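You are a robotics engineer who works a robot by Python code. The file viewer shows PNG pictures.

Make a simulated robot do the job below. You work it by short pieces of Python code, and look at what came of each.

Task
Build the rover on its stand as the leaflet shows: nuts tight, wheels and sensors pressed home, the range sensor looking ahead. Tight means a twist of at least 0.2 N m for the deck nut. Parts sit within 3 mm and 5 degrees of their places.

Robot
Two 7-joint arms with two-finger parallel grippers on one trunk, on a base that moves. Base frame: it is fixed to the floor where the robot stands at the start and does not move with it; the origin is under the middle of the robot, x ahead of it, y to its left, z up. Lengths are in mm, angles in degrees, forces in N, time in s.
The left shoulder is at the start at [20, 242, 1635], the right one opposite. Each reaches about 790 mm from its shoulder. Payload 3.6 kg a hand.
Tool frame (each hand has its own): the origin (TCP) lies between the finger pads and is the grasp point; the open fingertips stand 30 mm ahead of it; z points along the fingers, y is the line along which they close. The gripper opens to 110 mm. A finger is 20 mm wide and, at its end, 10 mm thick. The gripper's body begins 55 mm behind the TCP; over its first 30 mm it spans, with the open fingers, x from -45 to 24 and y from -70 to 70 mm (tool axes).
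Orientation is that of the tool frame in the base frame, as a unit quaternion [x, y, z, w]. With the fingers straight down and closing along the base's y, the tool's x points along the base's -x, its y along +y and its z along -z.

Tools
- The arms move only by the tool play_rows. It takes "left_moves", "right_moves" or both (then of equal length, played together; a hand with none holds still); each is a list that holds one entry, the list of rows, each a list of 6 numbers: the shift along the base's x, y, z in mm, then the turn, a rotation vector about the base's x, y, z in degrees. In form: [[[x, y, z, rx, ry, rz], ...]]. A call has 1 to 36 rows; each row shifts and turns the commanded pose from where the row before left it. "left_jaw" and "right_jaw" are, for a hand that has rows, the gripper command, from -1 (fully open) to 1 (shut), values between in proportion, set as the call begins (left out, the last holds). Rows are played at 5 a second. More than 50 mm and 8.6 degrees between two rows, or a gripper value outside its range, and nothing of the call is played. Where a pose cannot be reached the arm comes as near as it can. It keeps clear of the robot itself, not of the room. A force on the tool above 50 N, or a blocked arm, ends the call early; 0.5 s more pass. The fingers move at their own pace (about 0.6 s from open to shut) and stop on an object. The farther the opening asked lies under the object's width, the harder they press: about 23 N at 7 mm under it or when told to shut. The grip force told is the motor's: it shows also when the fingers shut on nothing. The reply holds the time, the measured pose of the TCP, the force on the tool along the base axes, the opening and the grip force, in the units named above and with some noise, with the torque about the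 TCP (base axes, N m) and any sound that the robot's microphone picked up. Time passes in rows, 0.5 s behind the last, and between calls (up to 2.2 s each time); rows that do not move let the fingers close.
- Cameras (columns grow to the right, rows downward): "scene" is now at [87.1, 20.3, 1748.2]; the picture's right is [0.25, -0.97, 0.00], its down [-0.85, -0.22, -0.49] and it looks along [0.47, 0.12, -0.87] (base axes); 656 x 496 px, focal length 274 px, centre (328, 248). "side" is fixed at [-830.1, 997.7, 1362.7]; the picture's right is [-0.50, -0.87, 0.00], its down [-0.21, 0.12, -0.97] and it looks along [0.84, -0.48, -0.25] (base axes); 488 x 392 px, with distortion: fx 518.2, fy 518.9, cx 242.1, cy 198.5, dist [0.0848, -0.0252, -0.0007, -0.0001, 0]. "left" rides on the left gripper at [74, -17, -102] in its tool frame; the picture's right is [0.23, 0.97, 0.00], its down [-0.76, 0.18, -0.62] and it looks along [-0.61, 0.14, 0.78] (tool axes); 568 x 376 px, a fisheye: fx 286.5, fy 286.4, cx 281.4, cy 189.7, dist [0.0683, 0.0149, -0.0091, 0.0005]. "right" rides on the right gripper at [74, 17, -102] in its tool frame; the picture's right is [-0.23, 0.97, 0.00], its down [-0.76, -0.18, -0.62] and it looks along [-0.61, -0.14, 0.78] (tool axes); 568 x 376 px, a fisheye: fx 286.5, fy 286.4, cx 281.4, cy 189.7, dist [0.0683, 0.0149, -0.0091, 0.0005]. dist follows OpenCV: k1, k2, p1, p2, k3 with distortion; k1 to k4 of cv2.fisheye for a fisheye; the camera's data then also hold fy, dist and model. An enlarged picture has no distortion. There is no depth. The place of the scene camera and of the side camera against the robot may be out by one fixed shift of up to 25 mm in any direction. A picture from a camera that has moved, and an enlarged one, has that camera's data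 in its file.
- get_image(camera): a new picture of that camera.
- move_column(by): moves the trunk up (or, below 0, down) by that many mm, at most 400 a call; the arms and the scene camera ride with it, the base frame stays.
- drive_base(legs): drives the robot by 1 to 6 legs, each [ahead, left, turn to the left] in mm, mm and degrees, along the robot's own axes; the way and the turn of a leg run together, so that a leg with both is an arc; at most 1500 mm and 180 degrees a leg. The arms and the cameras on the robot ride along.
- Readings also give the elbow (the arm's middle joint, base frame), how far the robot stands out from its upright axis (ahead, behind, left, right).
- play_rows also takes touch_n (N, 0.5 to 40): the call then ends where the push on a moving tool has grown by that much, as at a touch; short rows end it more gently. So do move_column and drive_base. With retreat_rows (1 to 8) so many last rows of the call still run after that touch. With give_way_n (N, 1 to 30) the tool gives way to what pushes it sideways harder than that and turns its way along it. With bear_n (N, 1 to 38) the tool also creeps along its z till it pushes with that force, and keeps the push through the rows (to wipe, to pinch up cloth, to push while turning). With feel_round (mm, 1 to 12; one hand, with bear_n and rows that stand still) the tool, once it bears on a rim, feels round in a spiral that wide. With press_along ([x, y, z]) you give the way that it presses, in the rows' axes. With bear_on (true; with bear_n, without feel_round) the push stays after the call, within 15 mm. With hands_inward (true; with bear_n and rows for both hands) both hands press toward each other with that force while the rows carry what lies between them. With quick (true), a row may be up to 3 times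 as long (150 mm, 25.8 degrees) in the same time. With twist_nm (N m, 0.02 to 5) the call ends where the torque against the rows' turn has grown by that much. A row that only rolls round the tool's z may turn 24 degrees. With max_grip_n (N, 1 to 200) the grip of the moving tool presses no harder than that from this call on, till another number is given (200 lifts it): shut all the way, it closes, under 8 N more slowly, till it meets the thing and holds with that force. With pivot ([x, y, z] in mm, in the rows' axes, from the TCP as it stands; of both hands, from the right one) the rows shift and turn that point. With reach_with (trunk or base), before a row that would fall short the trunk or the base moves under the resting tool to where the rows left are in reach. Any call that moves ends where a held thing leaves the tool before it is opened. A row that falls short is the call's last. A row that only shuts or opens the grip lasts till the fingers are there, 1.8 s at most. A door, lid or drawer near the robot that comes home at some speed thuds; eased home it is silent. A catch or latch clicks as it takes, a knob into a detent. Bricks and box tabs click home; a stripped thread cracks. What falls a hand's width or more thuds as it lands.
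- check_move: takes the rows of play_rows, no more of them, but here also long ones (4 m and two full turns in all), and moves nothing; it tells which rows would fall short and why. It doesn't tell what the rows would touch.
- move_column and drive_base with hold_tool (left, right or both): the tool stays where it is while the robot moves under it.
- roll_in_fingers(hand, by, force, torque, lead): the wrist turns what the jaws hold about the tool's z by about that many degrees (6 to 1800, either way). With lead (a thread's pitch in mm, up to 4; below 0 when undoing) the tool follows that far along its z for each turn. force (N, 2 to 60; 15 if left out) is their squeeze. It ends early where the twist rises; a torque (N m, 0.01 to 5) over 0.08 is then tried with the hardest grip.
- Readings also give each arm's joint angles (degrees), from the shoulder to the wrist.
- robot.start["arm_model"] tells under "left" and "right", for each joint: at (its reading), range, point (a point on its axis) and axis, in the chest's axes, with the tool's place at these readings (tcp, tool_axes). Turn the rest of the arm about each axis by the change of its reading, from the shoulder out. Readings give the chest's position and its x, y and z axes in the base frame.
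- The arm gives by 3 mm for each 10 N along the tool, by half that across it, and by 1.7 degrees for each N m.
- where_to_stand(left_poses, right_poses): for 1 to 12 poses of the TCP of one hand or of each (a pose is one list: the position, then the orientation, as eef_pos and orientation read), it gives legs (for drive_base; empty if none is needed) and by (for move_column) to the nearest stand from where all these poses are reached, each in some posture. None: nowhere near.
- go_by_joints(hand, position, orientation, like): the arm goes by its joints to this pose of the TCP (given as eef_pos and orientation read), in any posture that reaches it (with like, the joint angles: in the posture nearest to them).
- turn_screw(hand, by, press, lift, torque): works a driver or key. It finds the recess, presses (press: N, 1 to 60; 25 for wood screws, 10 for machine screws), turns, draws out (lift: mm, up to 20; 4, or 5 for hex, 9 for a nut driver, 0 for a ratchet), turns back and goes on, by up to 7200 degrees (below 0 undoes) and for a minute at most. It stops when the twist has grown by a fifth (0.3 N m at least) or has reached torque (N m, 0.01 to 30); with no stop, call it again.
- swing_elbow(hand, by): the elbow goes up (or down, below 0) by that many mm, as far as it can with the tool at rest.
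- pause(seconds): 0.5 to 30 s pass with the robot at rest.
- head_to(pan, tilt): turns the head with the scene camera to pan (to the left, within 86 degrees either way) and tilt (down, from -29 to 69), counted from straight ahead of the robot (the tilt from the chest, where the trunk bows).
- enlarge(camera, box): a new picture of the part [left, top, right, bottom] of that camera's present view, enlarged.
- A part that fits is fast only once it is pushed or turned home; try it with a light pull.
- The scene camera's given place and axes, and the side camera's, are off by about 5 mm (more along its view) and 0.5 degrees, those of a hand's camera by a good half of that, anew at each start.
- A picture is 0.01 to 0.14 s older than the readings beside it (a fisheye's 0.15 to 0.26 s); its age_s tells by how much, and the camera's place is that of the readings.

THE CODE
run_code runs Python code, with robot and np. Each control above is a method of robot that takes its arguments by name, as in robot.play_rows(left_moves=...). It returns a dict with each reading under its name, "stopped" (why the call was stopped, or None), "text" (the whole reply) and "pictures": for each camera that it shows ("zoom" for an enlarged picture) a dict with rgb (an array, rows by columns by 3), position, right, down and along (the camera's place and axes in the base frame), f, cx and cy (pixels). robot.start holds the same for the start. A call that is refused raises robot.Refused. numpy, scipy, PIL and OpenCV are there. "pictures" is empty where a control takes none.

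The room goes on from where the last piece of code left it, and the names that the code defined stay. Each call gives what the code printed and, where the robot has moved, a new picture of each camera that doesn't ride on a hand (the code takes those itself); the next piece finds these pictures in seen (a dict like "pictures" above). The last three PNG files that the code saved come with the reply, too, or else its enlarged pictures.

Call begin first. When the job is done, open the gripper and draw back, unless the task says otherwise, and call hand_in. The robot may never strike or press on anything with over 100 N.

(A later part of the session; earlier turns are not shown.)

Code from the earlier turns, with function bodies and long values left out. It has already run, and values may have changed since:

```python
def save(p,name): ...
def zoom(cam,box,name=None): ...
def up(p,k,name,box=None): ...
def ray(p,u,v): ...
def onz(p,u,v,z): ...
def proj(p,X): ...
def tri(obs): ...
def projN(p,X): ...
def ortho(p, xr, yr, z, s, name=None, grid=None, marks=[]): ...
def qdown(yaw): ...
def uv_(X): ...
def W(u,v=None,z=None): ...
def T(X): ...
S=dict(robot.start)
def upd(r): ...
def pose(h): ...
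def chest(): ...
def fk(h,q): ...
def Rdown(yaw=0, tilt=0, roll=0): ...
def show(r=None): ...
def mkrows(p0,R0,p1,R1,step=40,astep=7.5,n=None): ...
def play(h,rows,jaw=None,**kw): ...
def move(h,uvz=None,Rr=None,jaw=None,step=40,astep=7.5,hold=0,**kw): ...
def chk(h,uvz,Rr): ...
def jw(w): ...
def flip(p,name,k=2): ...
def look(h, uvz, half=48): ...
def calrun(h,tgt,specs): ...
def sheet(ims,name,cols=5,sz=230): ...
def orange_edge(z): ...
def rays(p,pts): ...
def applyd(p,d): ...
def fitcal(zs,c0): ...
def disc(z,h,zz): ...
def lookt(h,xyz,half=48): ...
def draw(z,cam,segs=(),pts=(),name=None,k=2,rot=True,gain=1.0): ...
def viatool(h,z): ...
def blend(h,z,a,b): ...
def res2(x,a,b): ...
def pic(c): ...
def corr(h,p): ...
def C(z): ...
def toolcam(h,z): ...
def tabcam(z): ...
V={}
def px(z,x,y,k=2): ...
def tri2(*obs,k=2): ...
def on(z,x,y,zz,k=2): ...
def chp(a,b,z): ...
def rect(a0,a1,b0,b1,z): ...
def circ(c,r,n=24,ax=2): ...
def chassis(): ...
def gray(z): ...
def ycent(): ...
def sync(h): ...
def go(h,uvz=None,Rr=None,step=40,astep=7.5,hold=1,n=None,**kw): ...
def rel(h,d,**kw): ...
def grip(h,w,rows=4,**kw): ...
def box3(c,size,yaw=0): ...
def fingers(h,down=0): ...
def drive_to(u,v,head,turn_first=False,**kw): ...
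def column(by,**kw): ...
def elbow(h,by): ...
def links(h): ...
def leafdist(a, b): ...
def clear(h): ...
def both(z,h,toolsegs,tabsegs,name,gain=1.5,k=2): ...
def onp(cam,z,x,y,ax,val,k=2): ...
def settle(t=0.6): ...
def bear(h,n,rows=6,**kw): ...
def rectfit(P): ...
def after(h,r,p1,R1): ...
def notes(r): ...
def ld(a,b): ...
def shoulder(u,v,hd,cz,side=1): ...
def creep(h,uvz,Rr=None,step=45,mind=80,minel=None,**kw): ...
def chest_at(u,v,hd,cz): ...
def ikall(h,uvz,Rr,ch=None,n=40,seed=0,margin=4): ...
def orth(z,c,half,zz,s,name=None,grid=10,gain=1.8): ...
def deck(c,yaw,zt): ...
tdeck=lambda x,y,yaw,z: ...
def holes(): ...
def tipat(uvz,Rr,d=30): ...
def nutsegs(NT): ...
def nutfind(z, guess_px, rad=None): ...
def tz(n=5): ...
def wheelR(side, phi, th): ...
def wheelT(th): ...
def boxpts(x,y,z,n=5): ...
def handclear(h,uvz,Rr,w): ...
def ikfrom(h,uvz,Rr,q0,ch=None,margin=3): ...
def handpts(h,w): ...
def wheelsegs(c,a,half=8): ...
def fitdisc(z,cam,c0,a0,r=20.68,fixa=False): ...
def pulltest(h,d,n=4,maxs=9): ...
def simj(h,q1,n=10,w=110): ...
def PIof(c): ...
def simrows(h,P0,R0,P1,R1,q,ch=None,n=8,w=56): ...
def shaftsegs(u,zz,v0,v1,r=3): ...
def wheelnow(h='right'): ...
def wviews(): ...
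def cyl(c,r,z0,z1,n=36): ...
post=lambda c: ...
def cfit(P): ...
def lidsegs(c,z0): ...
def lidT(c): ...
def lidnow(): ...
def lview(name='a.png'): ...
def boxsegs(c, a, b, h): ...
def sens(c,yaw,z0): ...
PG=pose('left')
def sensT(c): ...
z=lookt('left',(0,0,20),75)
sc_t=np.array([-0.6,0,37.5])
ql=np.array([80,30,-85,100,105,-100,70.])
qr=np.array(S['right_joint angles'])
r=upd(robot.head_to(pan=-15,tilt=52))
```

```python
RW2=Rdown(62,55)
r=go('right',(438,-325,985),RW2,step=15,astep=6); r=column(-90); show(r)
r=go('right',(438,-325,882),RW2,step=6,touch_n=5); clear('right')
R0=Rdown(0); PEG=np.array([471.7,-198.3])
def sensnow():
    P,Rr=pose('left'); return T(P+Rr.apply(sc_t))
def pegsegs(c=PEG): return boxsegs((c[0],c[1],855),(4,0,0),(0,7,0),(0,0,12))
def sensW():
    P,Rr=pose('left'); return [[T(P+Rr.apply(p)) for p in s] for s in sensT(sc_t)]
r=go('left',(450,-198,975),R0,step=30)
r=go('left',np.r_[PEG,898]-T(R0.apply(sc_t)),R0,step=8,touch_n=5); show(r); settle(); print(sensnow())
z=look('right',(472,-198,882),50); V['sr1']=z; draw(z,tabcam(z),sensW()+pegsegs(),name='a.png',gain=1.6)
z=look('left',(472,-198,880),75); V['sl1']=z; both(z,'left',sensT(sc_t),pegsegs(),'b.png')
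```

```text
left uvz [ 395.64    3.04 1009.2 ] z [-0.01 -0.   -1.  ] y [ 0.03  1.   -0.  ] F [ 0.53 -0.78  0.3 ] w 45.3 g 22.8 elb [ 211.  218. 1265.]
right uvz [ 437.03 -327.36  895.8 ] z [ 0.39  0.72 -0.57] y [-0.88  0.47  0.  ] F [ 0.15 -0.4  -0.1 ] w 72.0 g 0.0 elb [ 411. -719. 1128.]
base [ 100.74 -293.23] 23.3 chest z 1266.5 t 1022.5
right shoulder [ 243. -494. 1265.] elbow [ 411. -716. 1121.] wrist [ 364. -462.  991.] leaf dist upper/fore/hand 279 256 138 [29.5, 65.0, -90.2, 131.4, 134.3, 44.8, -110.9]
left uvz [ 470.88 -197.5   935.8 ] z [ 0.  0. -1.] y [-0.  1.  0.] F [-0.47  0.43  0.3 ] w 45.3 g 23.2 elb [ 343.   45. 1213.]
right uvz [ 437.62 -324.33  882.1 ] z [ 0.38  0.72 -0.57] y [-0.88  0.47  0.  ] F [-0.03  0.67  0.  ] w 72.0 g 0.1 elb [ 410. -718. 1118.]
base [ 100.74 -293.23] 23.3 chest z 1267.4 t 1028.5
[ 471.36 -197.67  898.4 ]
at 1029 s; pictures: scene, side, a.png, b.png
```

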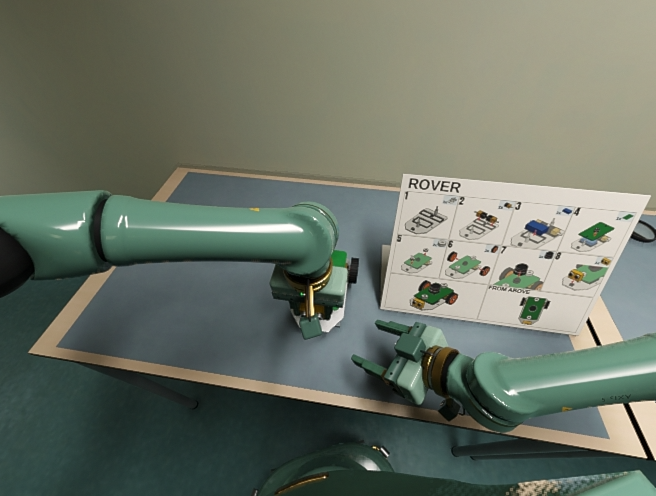

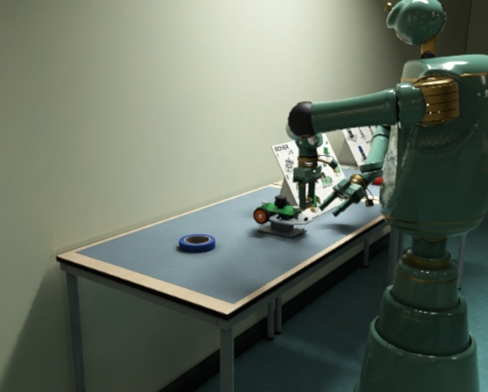

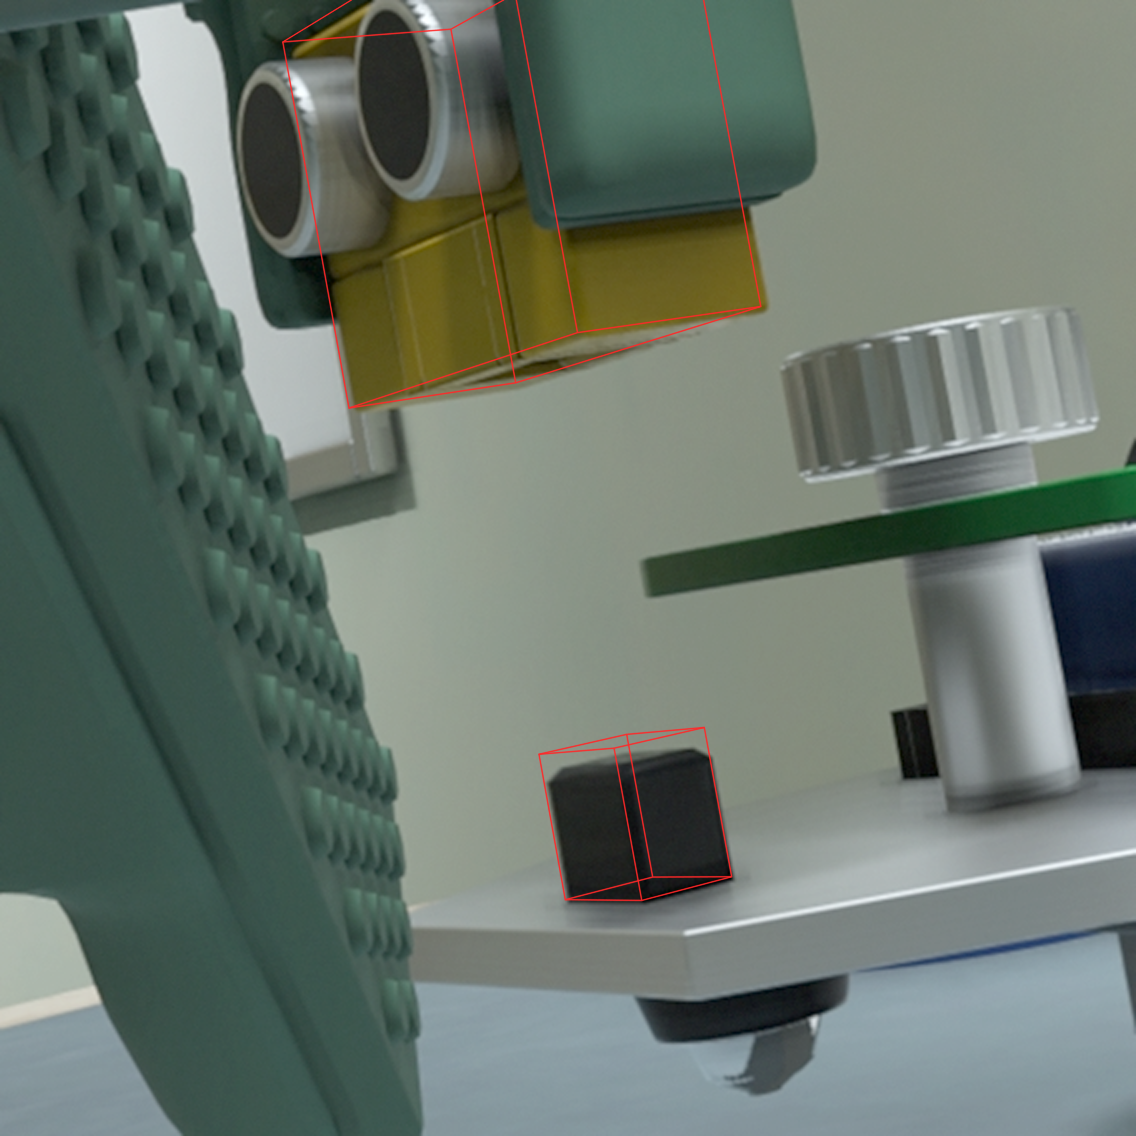

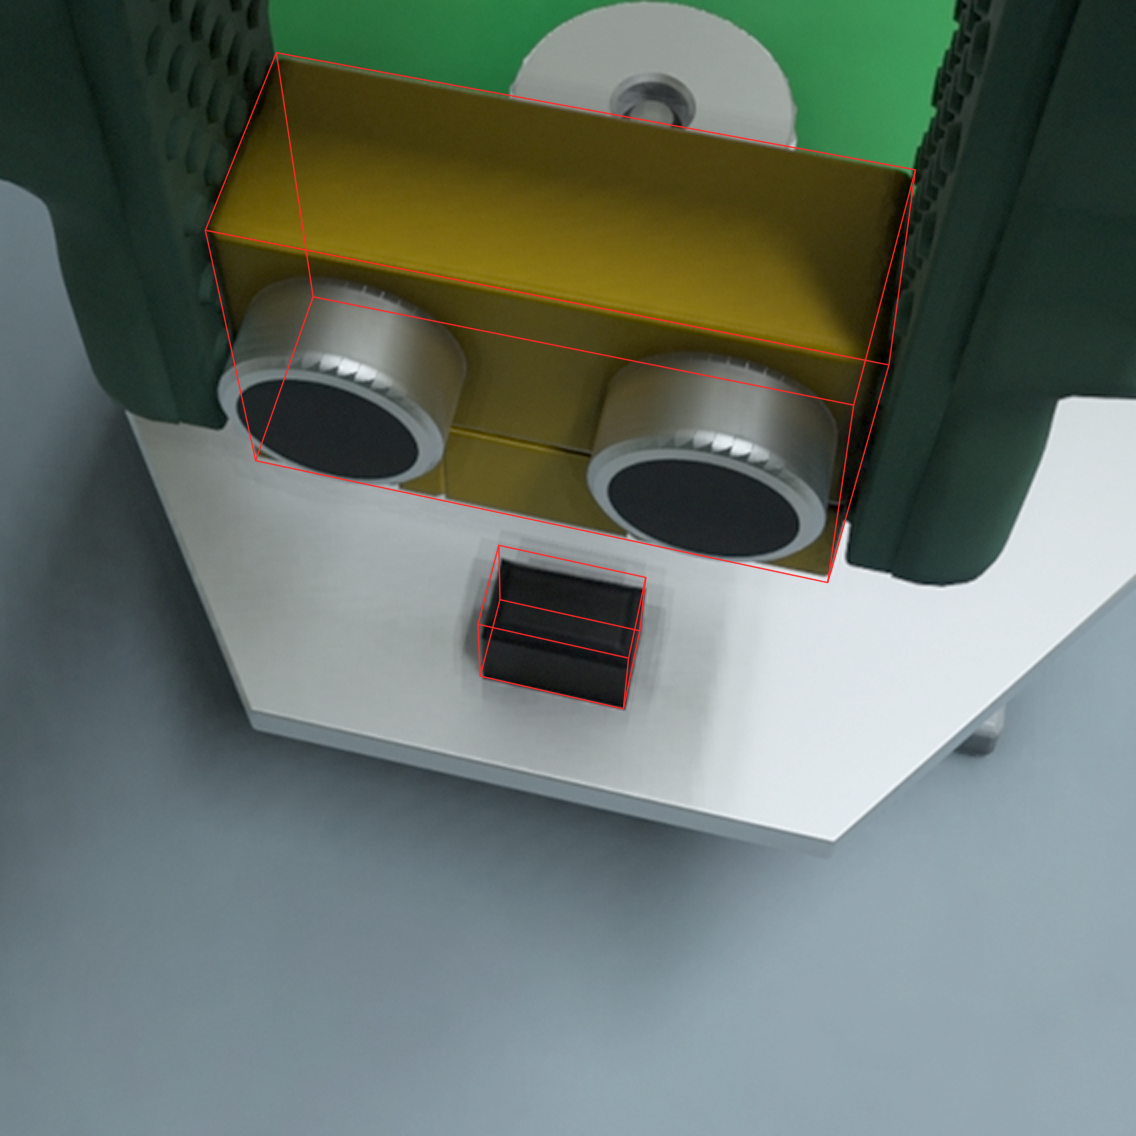

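```python
def pegsegs(c=PEG): return boxsegs((c[0],c[1],855),(4,0,0),(0,7,0),(0,0,10.5))
r=go('left',np.r_[PEG+[-0.2,0],869]-T(R0.apply(sc_t)),R0,step=4,touch_n=3); settle(); print(sensnow())
def sview(name='a.png',half=36):
    z=look('right',(474,-198,864),half); draw(z,tabcam(z),sensW()+pegsegs(),name=name,gain=1.6); return z
z=sview()
z=look('right',(525,-215,850),90); V['under']=z; draw(z,tabcam(z),[],name='b.png',gain=1.6)
```

```text
[ 469.91 -198.45  871.4 ]
at 1032 s; pictures: scene, side, a.png, b.png
```

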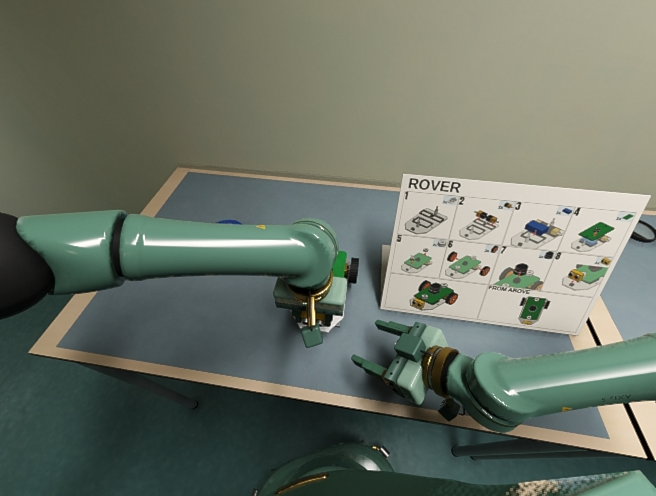

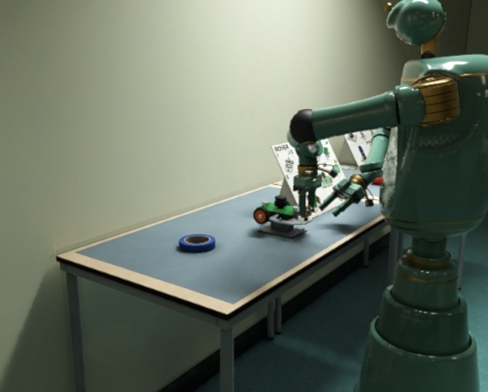

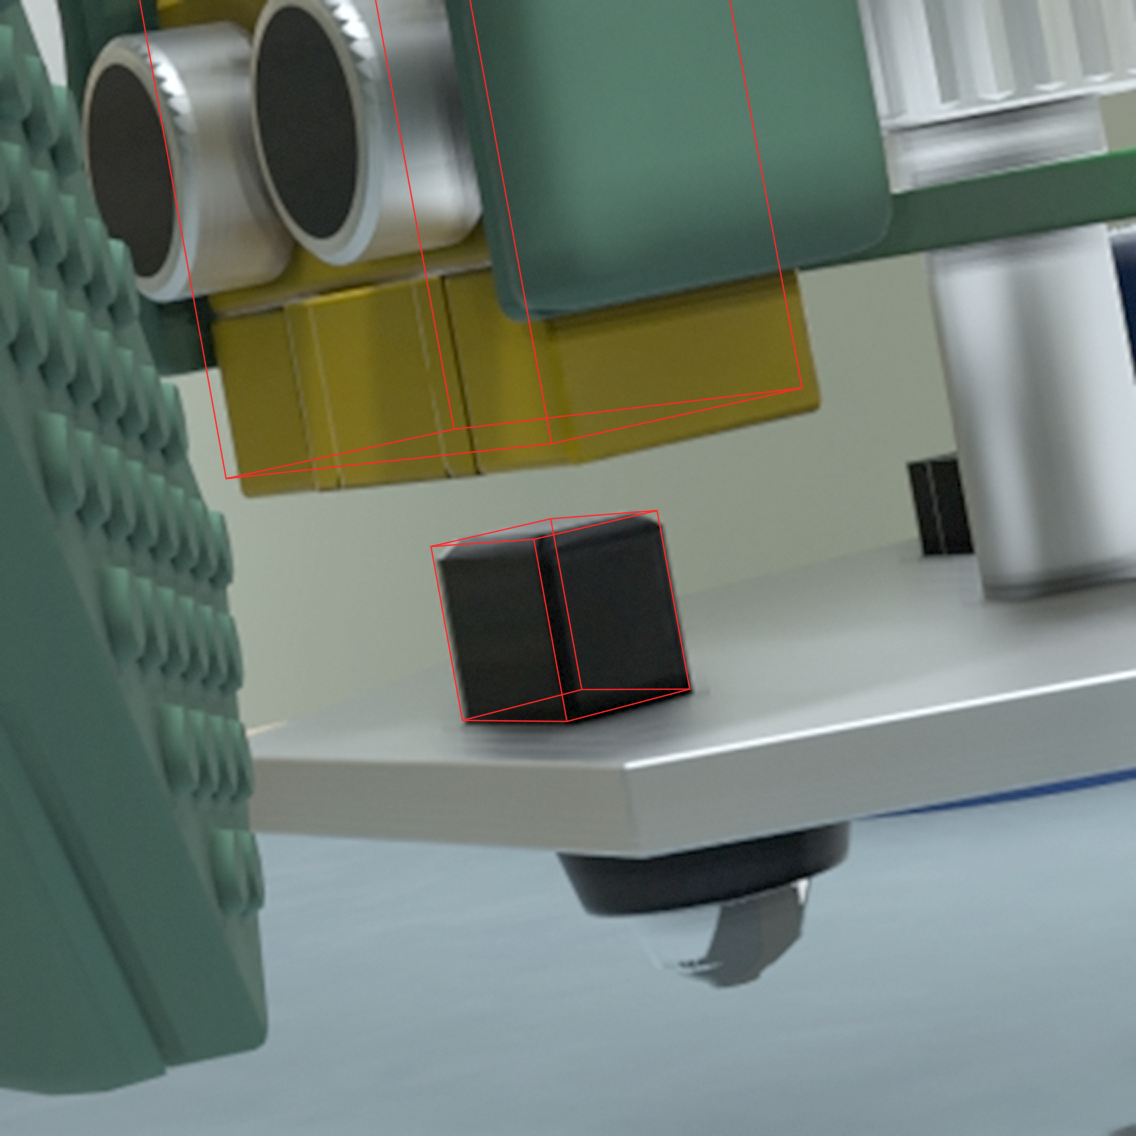

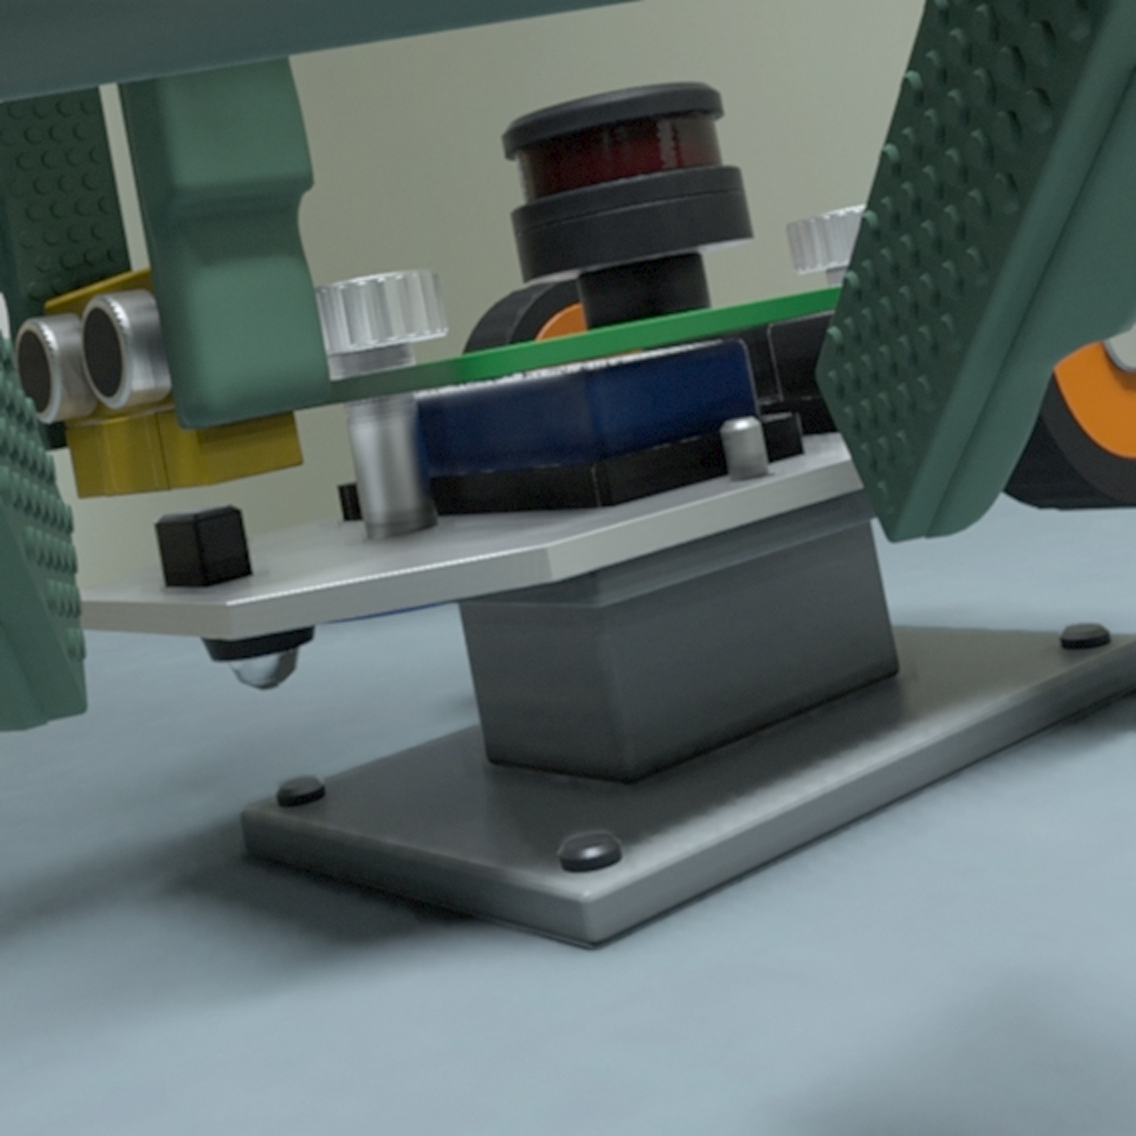

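```python
r=go('left',np.r_[PEG+[0.1,0],867.5]-T(R0.apply(sc_t)),R0,step=1,touch_n=2.5); settle(); print(sensnow())
z=sview('a.png')
r=go('left',np.r_[PEG+[0.1,0],857.5]-T(R0.apply(sc_t)),R0,step=0.8,touch_n=2.5); notes(r); settle(); print(sensnow(),T(S['left_contact_force']),T(S['left_wrist_torque']))
z=sview('b.png')
```

```text
[ 471.21 -198.48  868.9 ]
STOPPED: stopped in row 6 (left hand): the force on the tool changed by as much as was asked; the commanded pose now lies on the row's line, as far along as the tool got
[ 470.88 -198.57  866.2 ] [-0.91 -0.58 -0.3 ] [ 0.01  0.06 -0.03]
at 1037 s; pictures: scene, side, a.png, b.png
```

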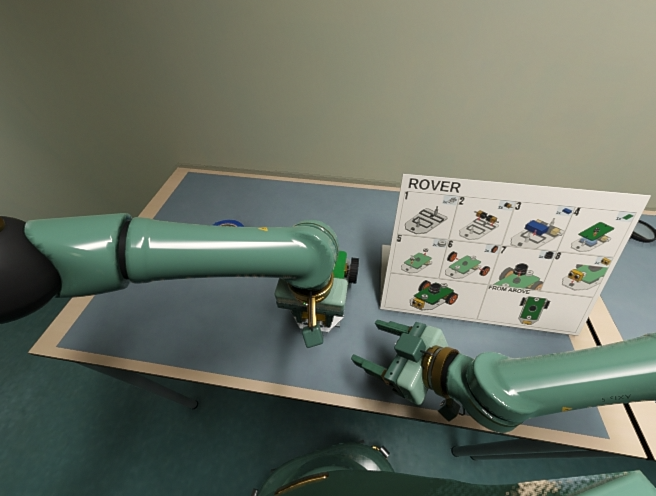

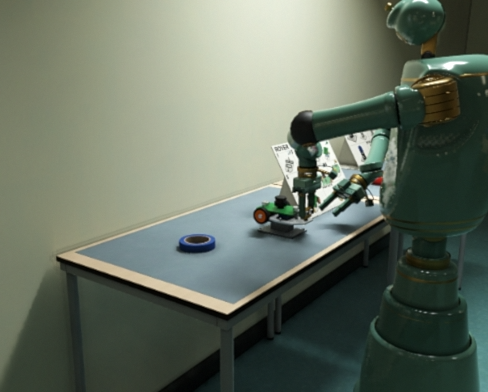

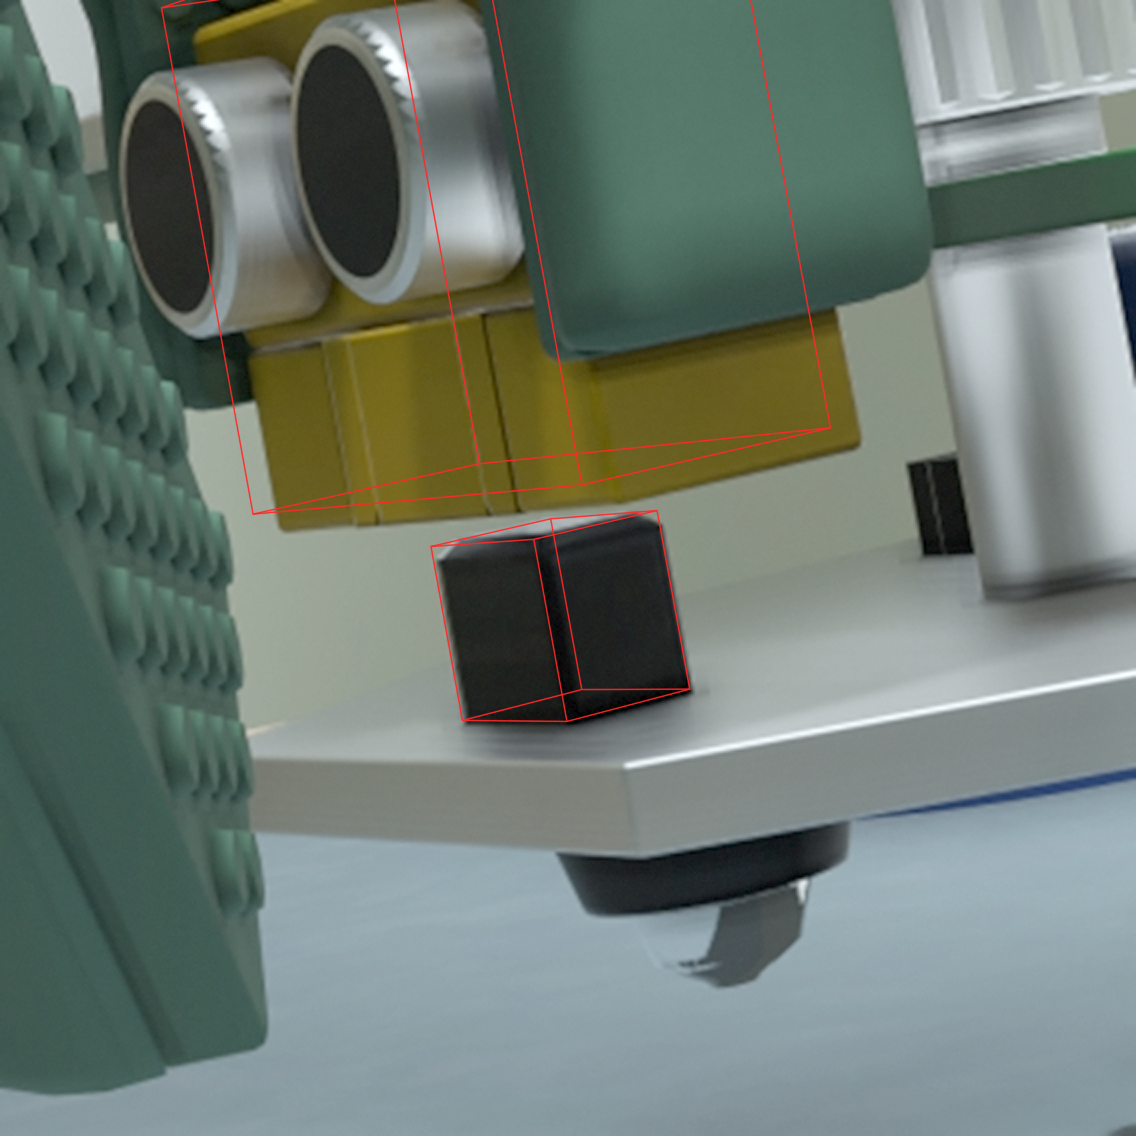

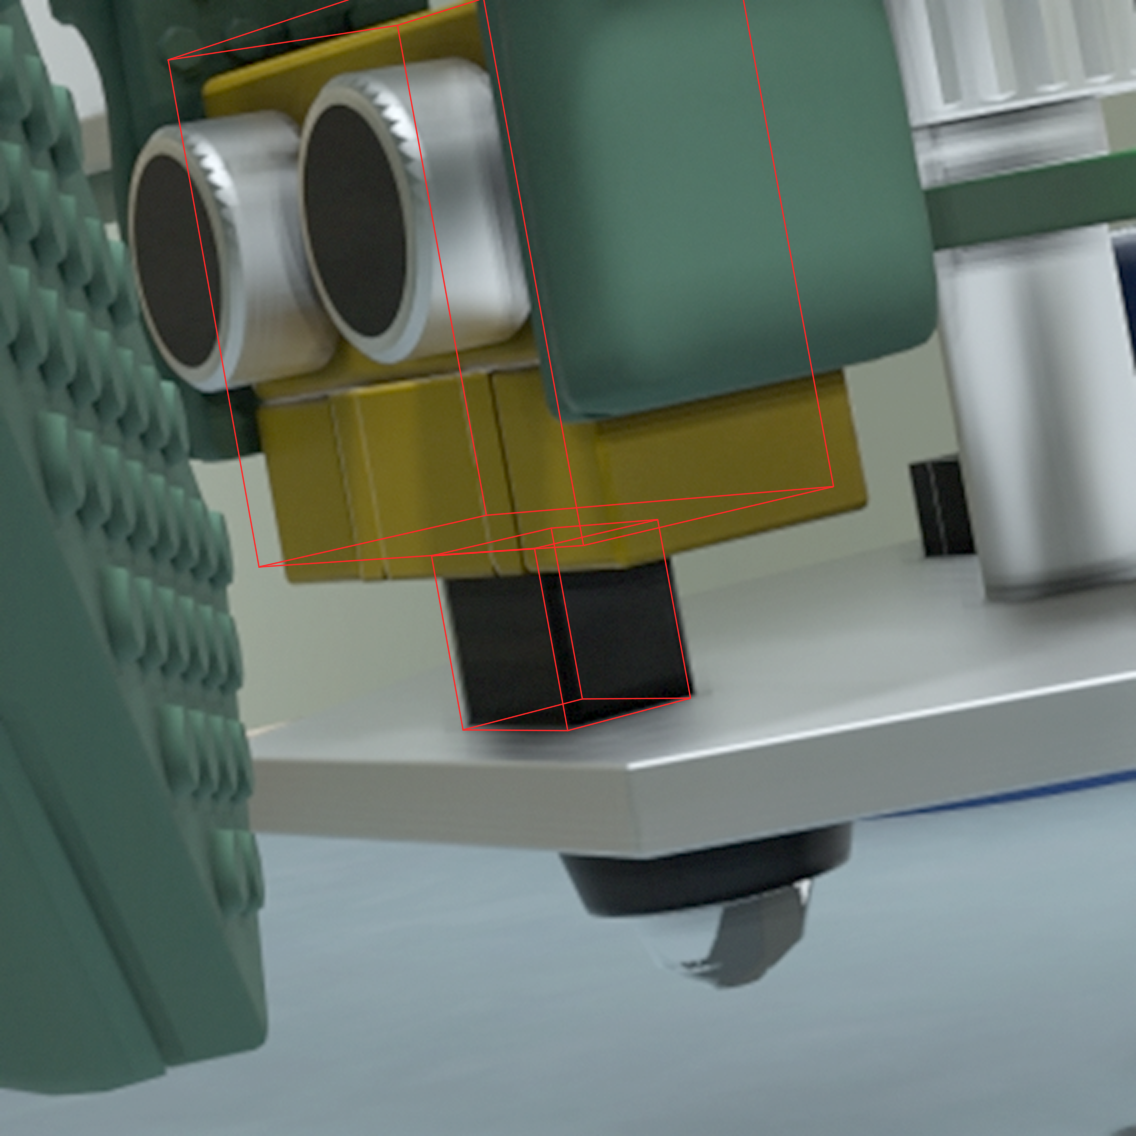

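```python
r=rel('left',[-0.8,0,0.3],n=2); settle(); print(sensnow(),T(S['left_contact_force']))
z=sview('a.png')
r=rel('left',[0,0,-9],step=0.8,touch_n=3); notes(r); settle(); print(sensnow(),T(S['left_contact_force']),T(S['left_wrist_torque']))
z=sview('b.png')
```

```text
[ 471.53 -198.52  865.3 ] [ 0.18 -0.08  0.3 ]
STOPPED: stopped in row 4 (left hand): the force on the tool changed by as much as was asked; the commanded pose now lies on the row's line, as far along as the tool got
[ 472.1  -198.18  865.  ] [ 1.64 -0.73 -0.3 ] [ 0.03 -0.03  0.01]
at 1040 s; pictures: scene, side, a.png, b.png
```

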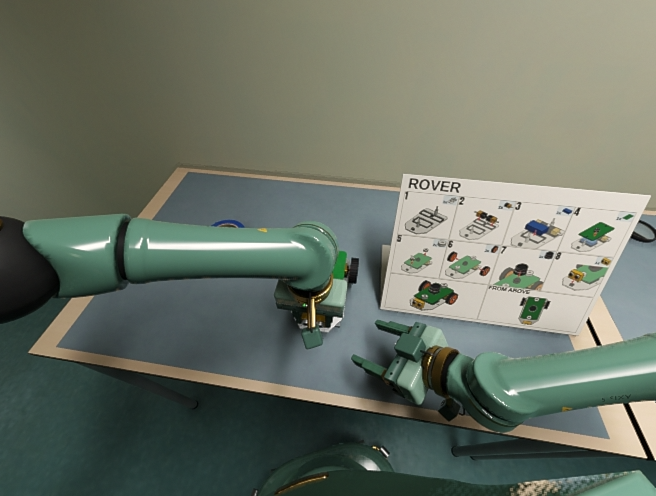

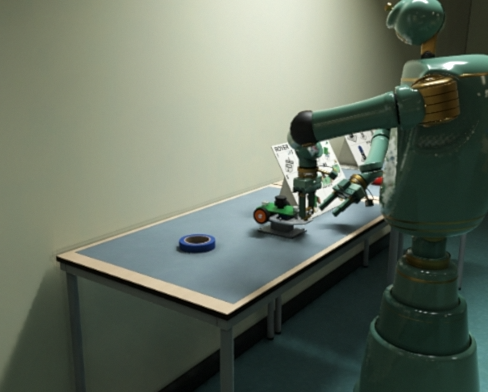

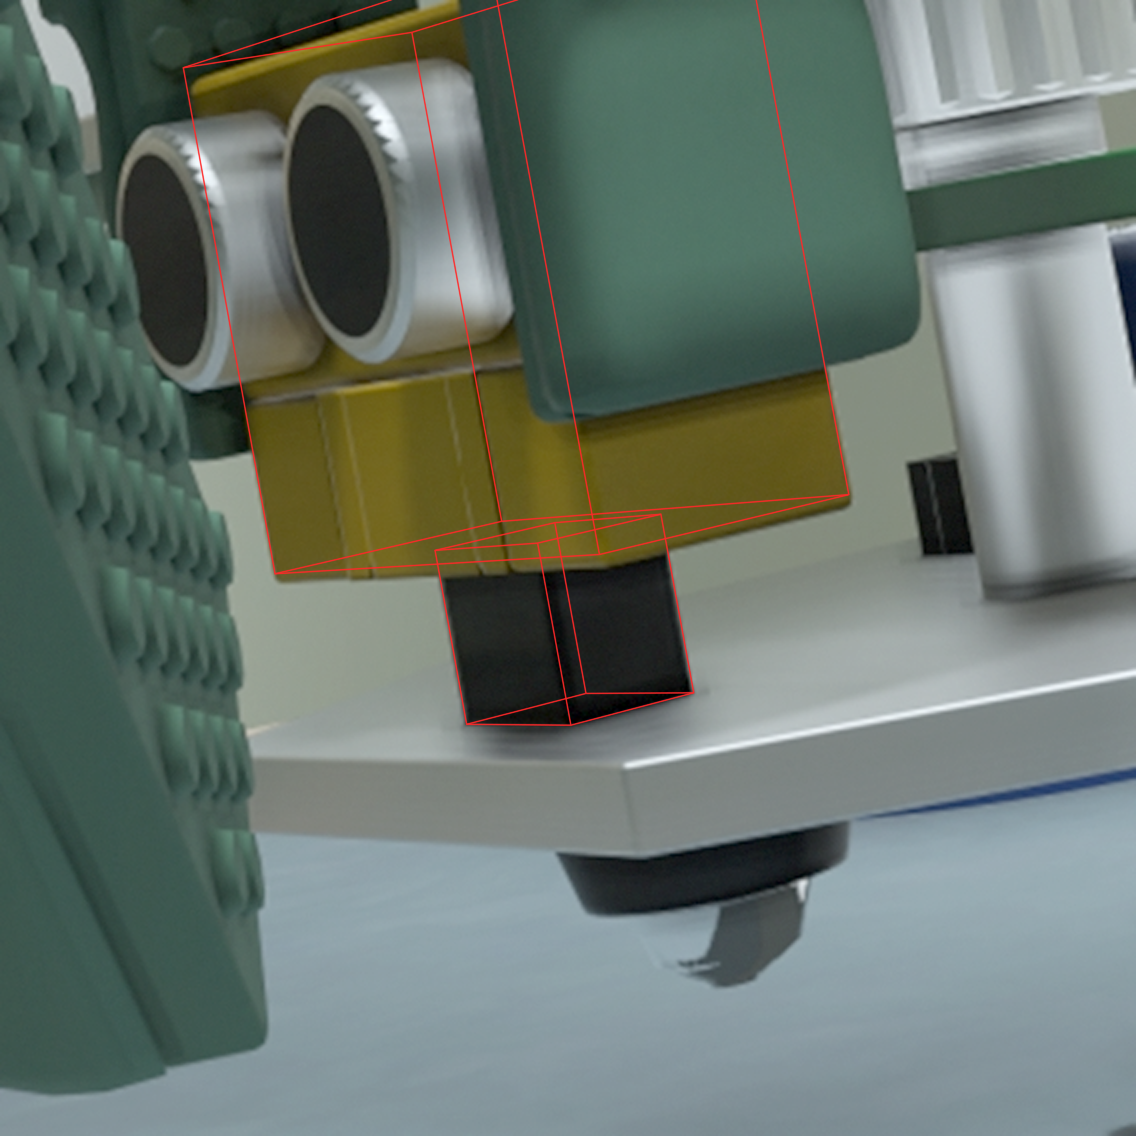

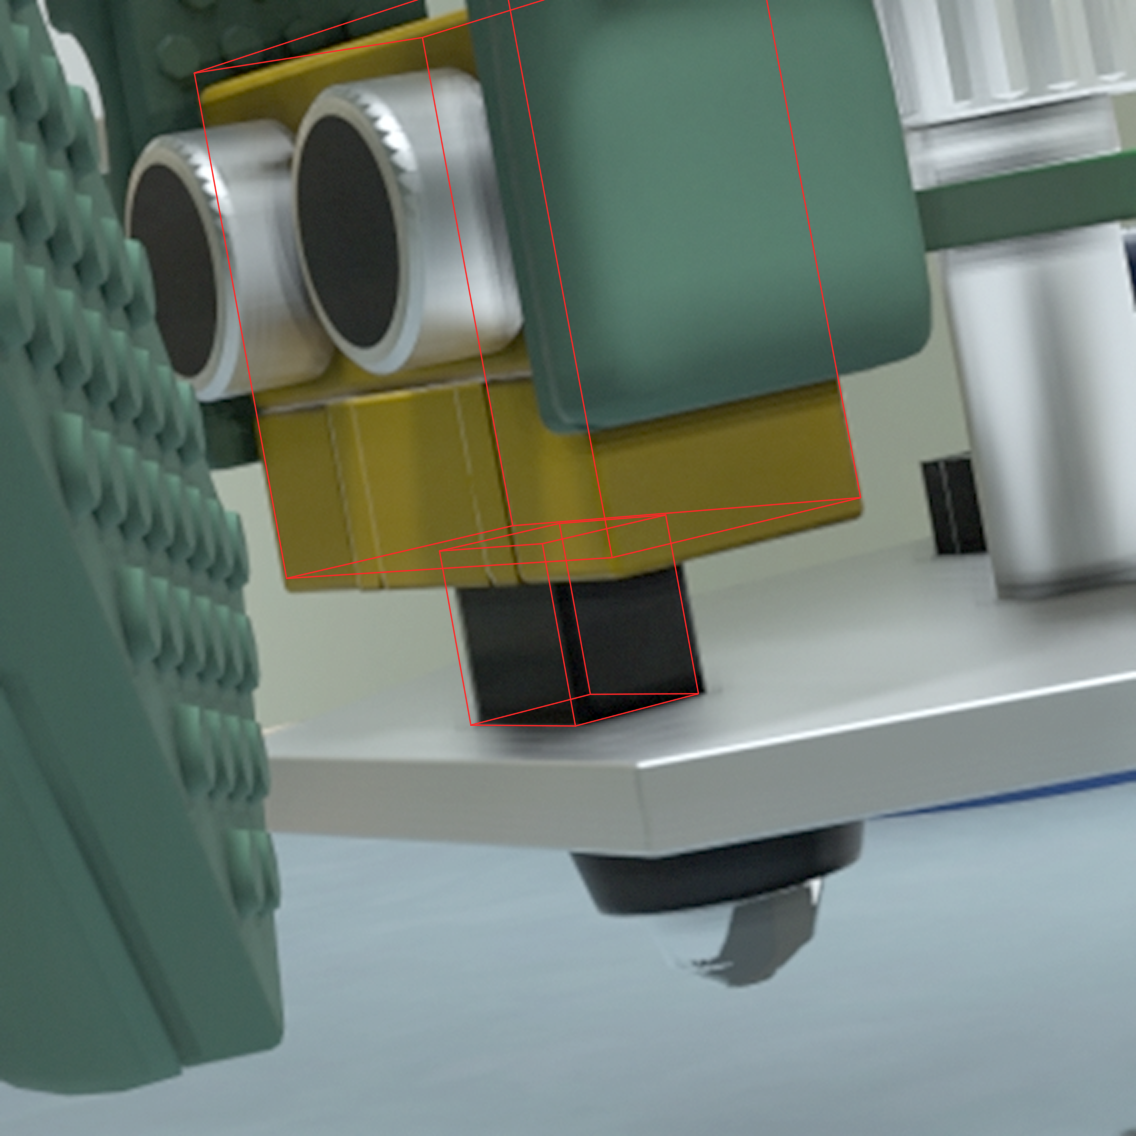

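```python
r=settle(1.5); print([ (k,T(v)) for k,v in r.items() if 'left' in k and 'force' in k and np.ndim(v)==1])
r=rel('left',[0.4,-0.1,0],n=1,hold=5); print(sensnow(),T(r.get('left_mean force',r['left_contact_force'])))
r=bear('left',2.5,14); print(sensnow(),T(r.get('left_mean force',r['left_contact_force'])))
z=sview('a.png')
z=look('right',(525,-215,850),90); draw(z,tabcam(z),[],name='b.png',gain=1.6)
```

```text
[('left_contact_force', array([ 2.25,  0.64, -0.1 ])), ('left_mean force', array([ 2.2 , -0.1 , -0.29]))]
[ 472.06 -198.27  865.  ] [ 1.75  0.02 -0.14]
  > heard: snap
bear [ 470.79 -200.41  893.5 ] F [ 1.36 -0.39  2.9 ] M [ 0.07  0.   -0.02] w 45.3
[ 471.46 -200.43  856.  ] [0.38 0.06 0.31]
at 1046 s; pictures: scene, side, a.png, b.png
```

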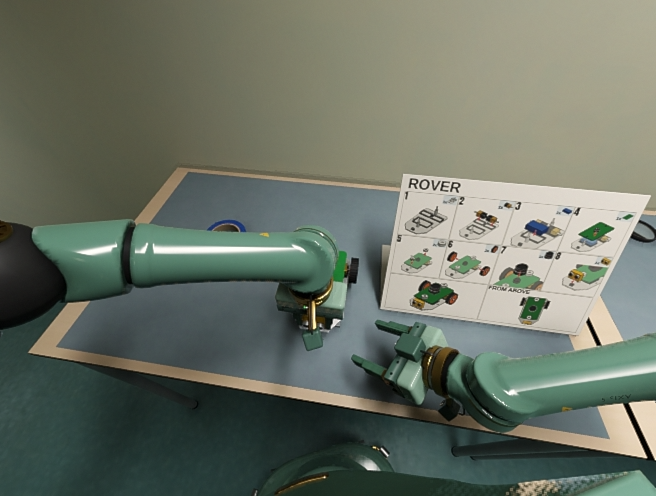

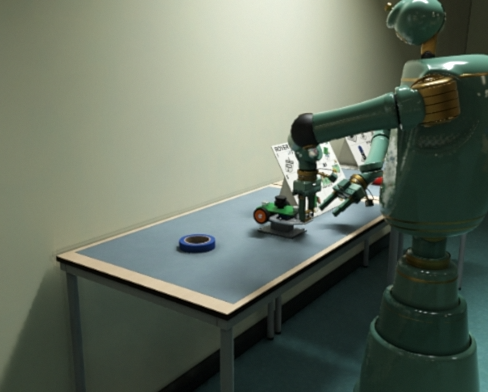

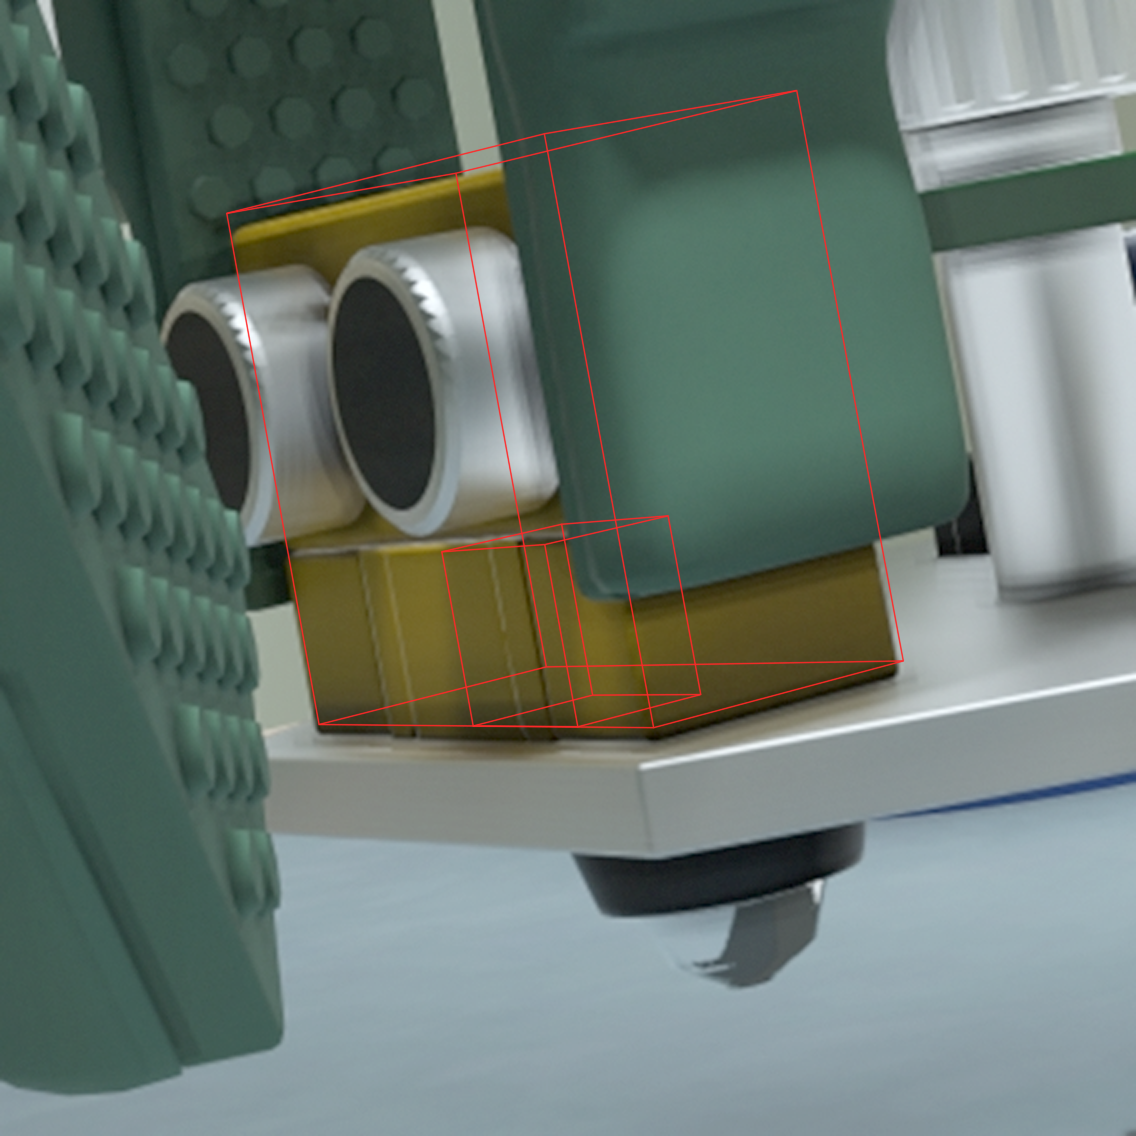

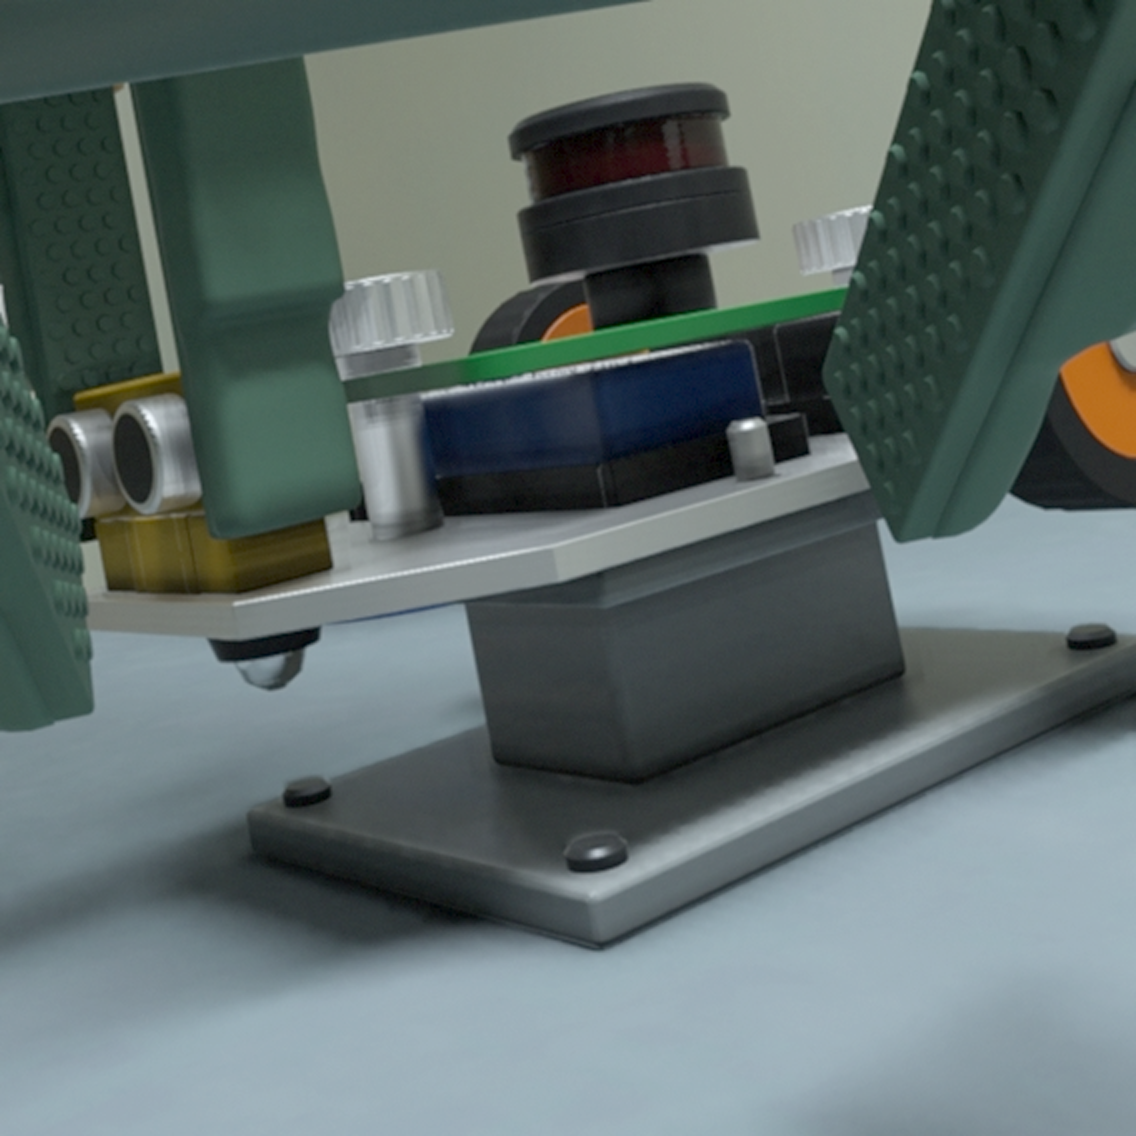

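```python
k=pulltest('left',[0,0,0.6],n=1.1,maxs=7); print(sensnow())
z=sview('a.png')
```

```text
1 [0. 0. 0.] [-0.85 -0.29  1.19]
2 [0. 0. 0.] [-0.98  0.28  3.97]
3 [-0.01  0.22  0.  ] [-0.59 -1.96  1.34]
4 [0.03 0.31 0.  ] [-1.25 -0.35  0.97]
5 [0.03 0.31 0.  ] [-1.2  -0.46 -1.65]
[ 471.43 -200.03  856.  ]
at 1050 s; pictures: scene, side, a.png
```

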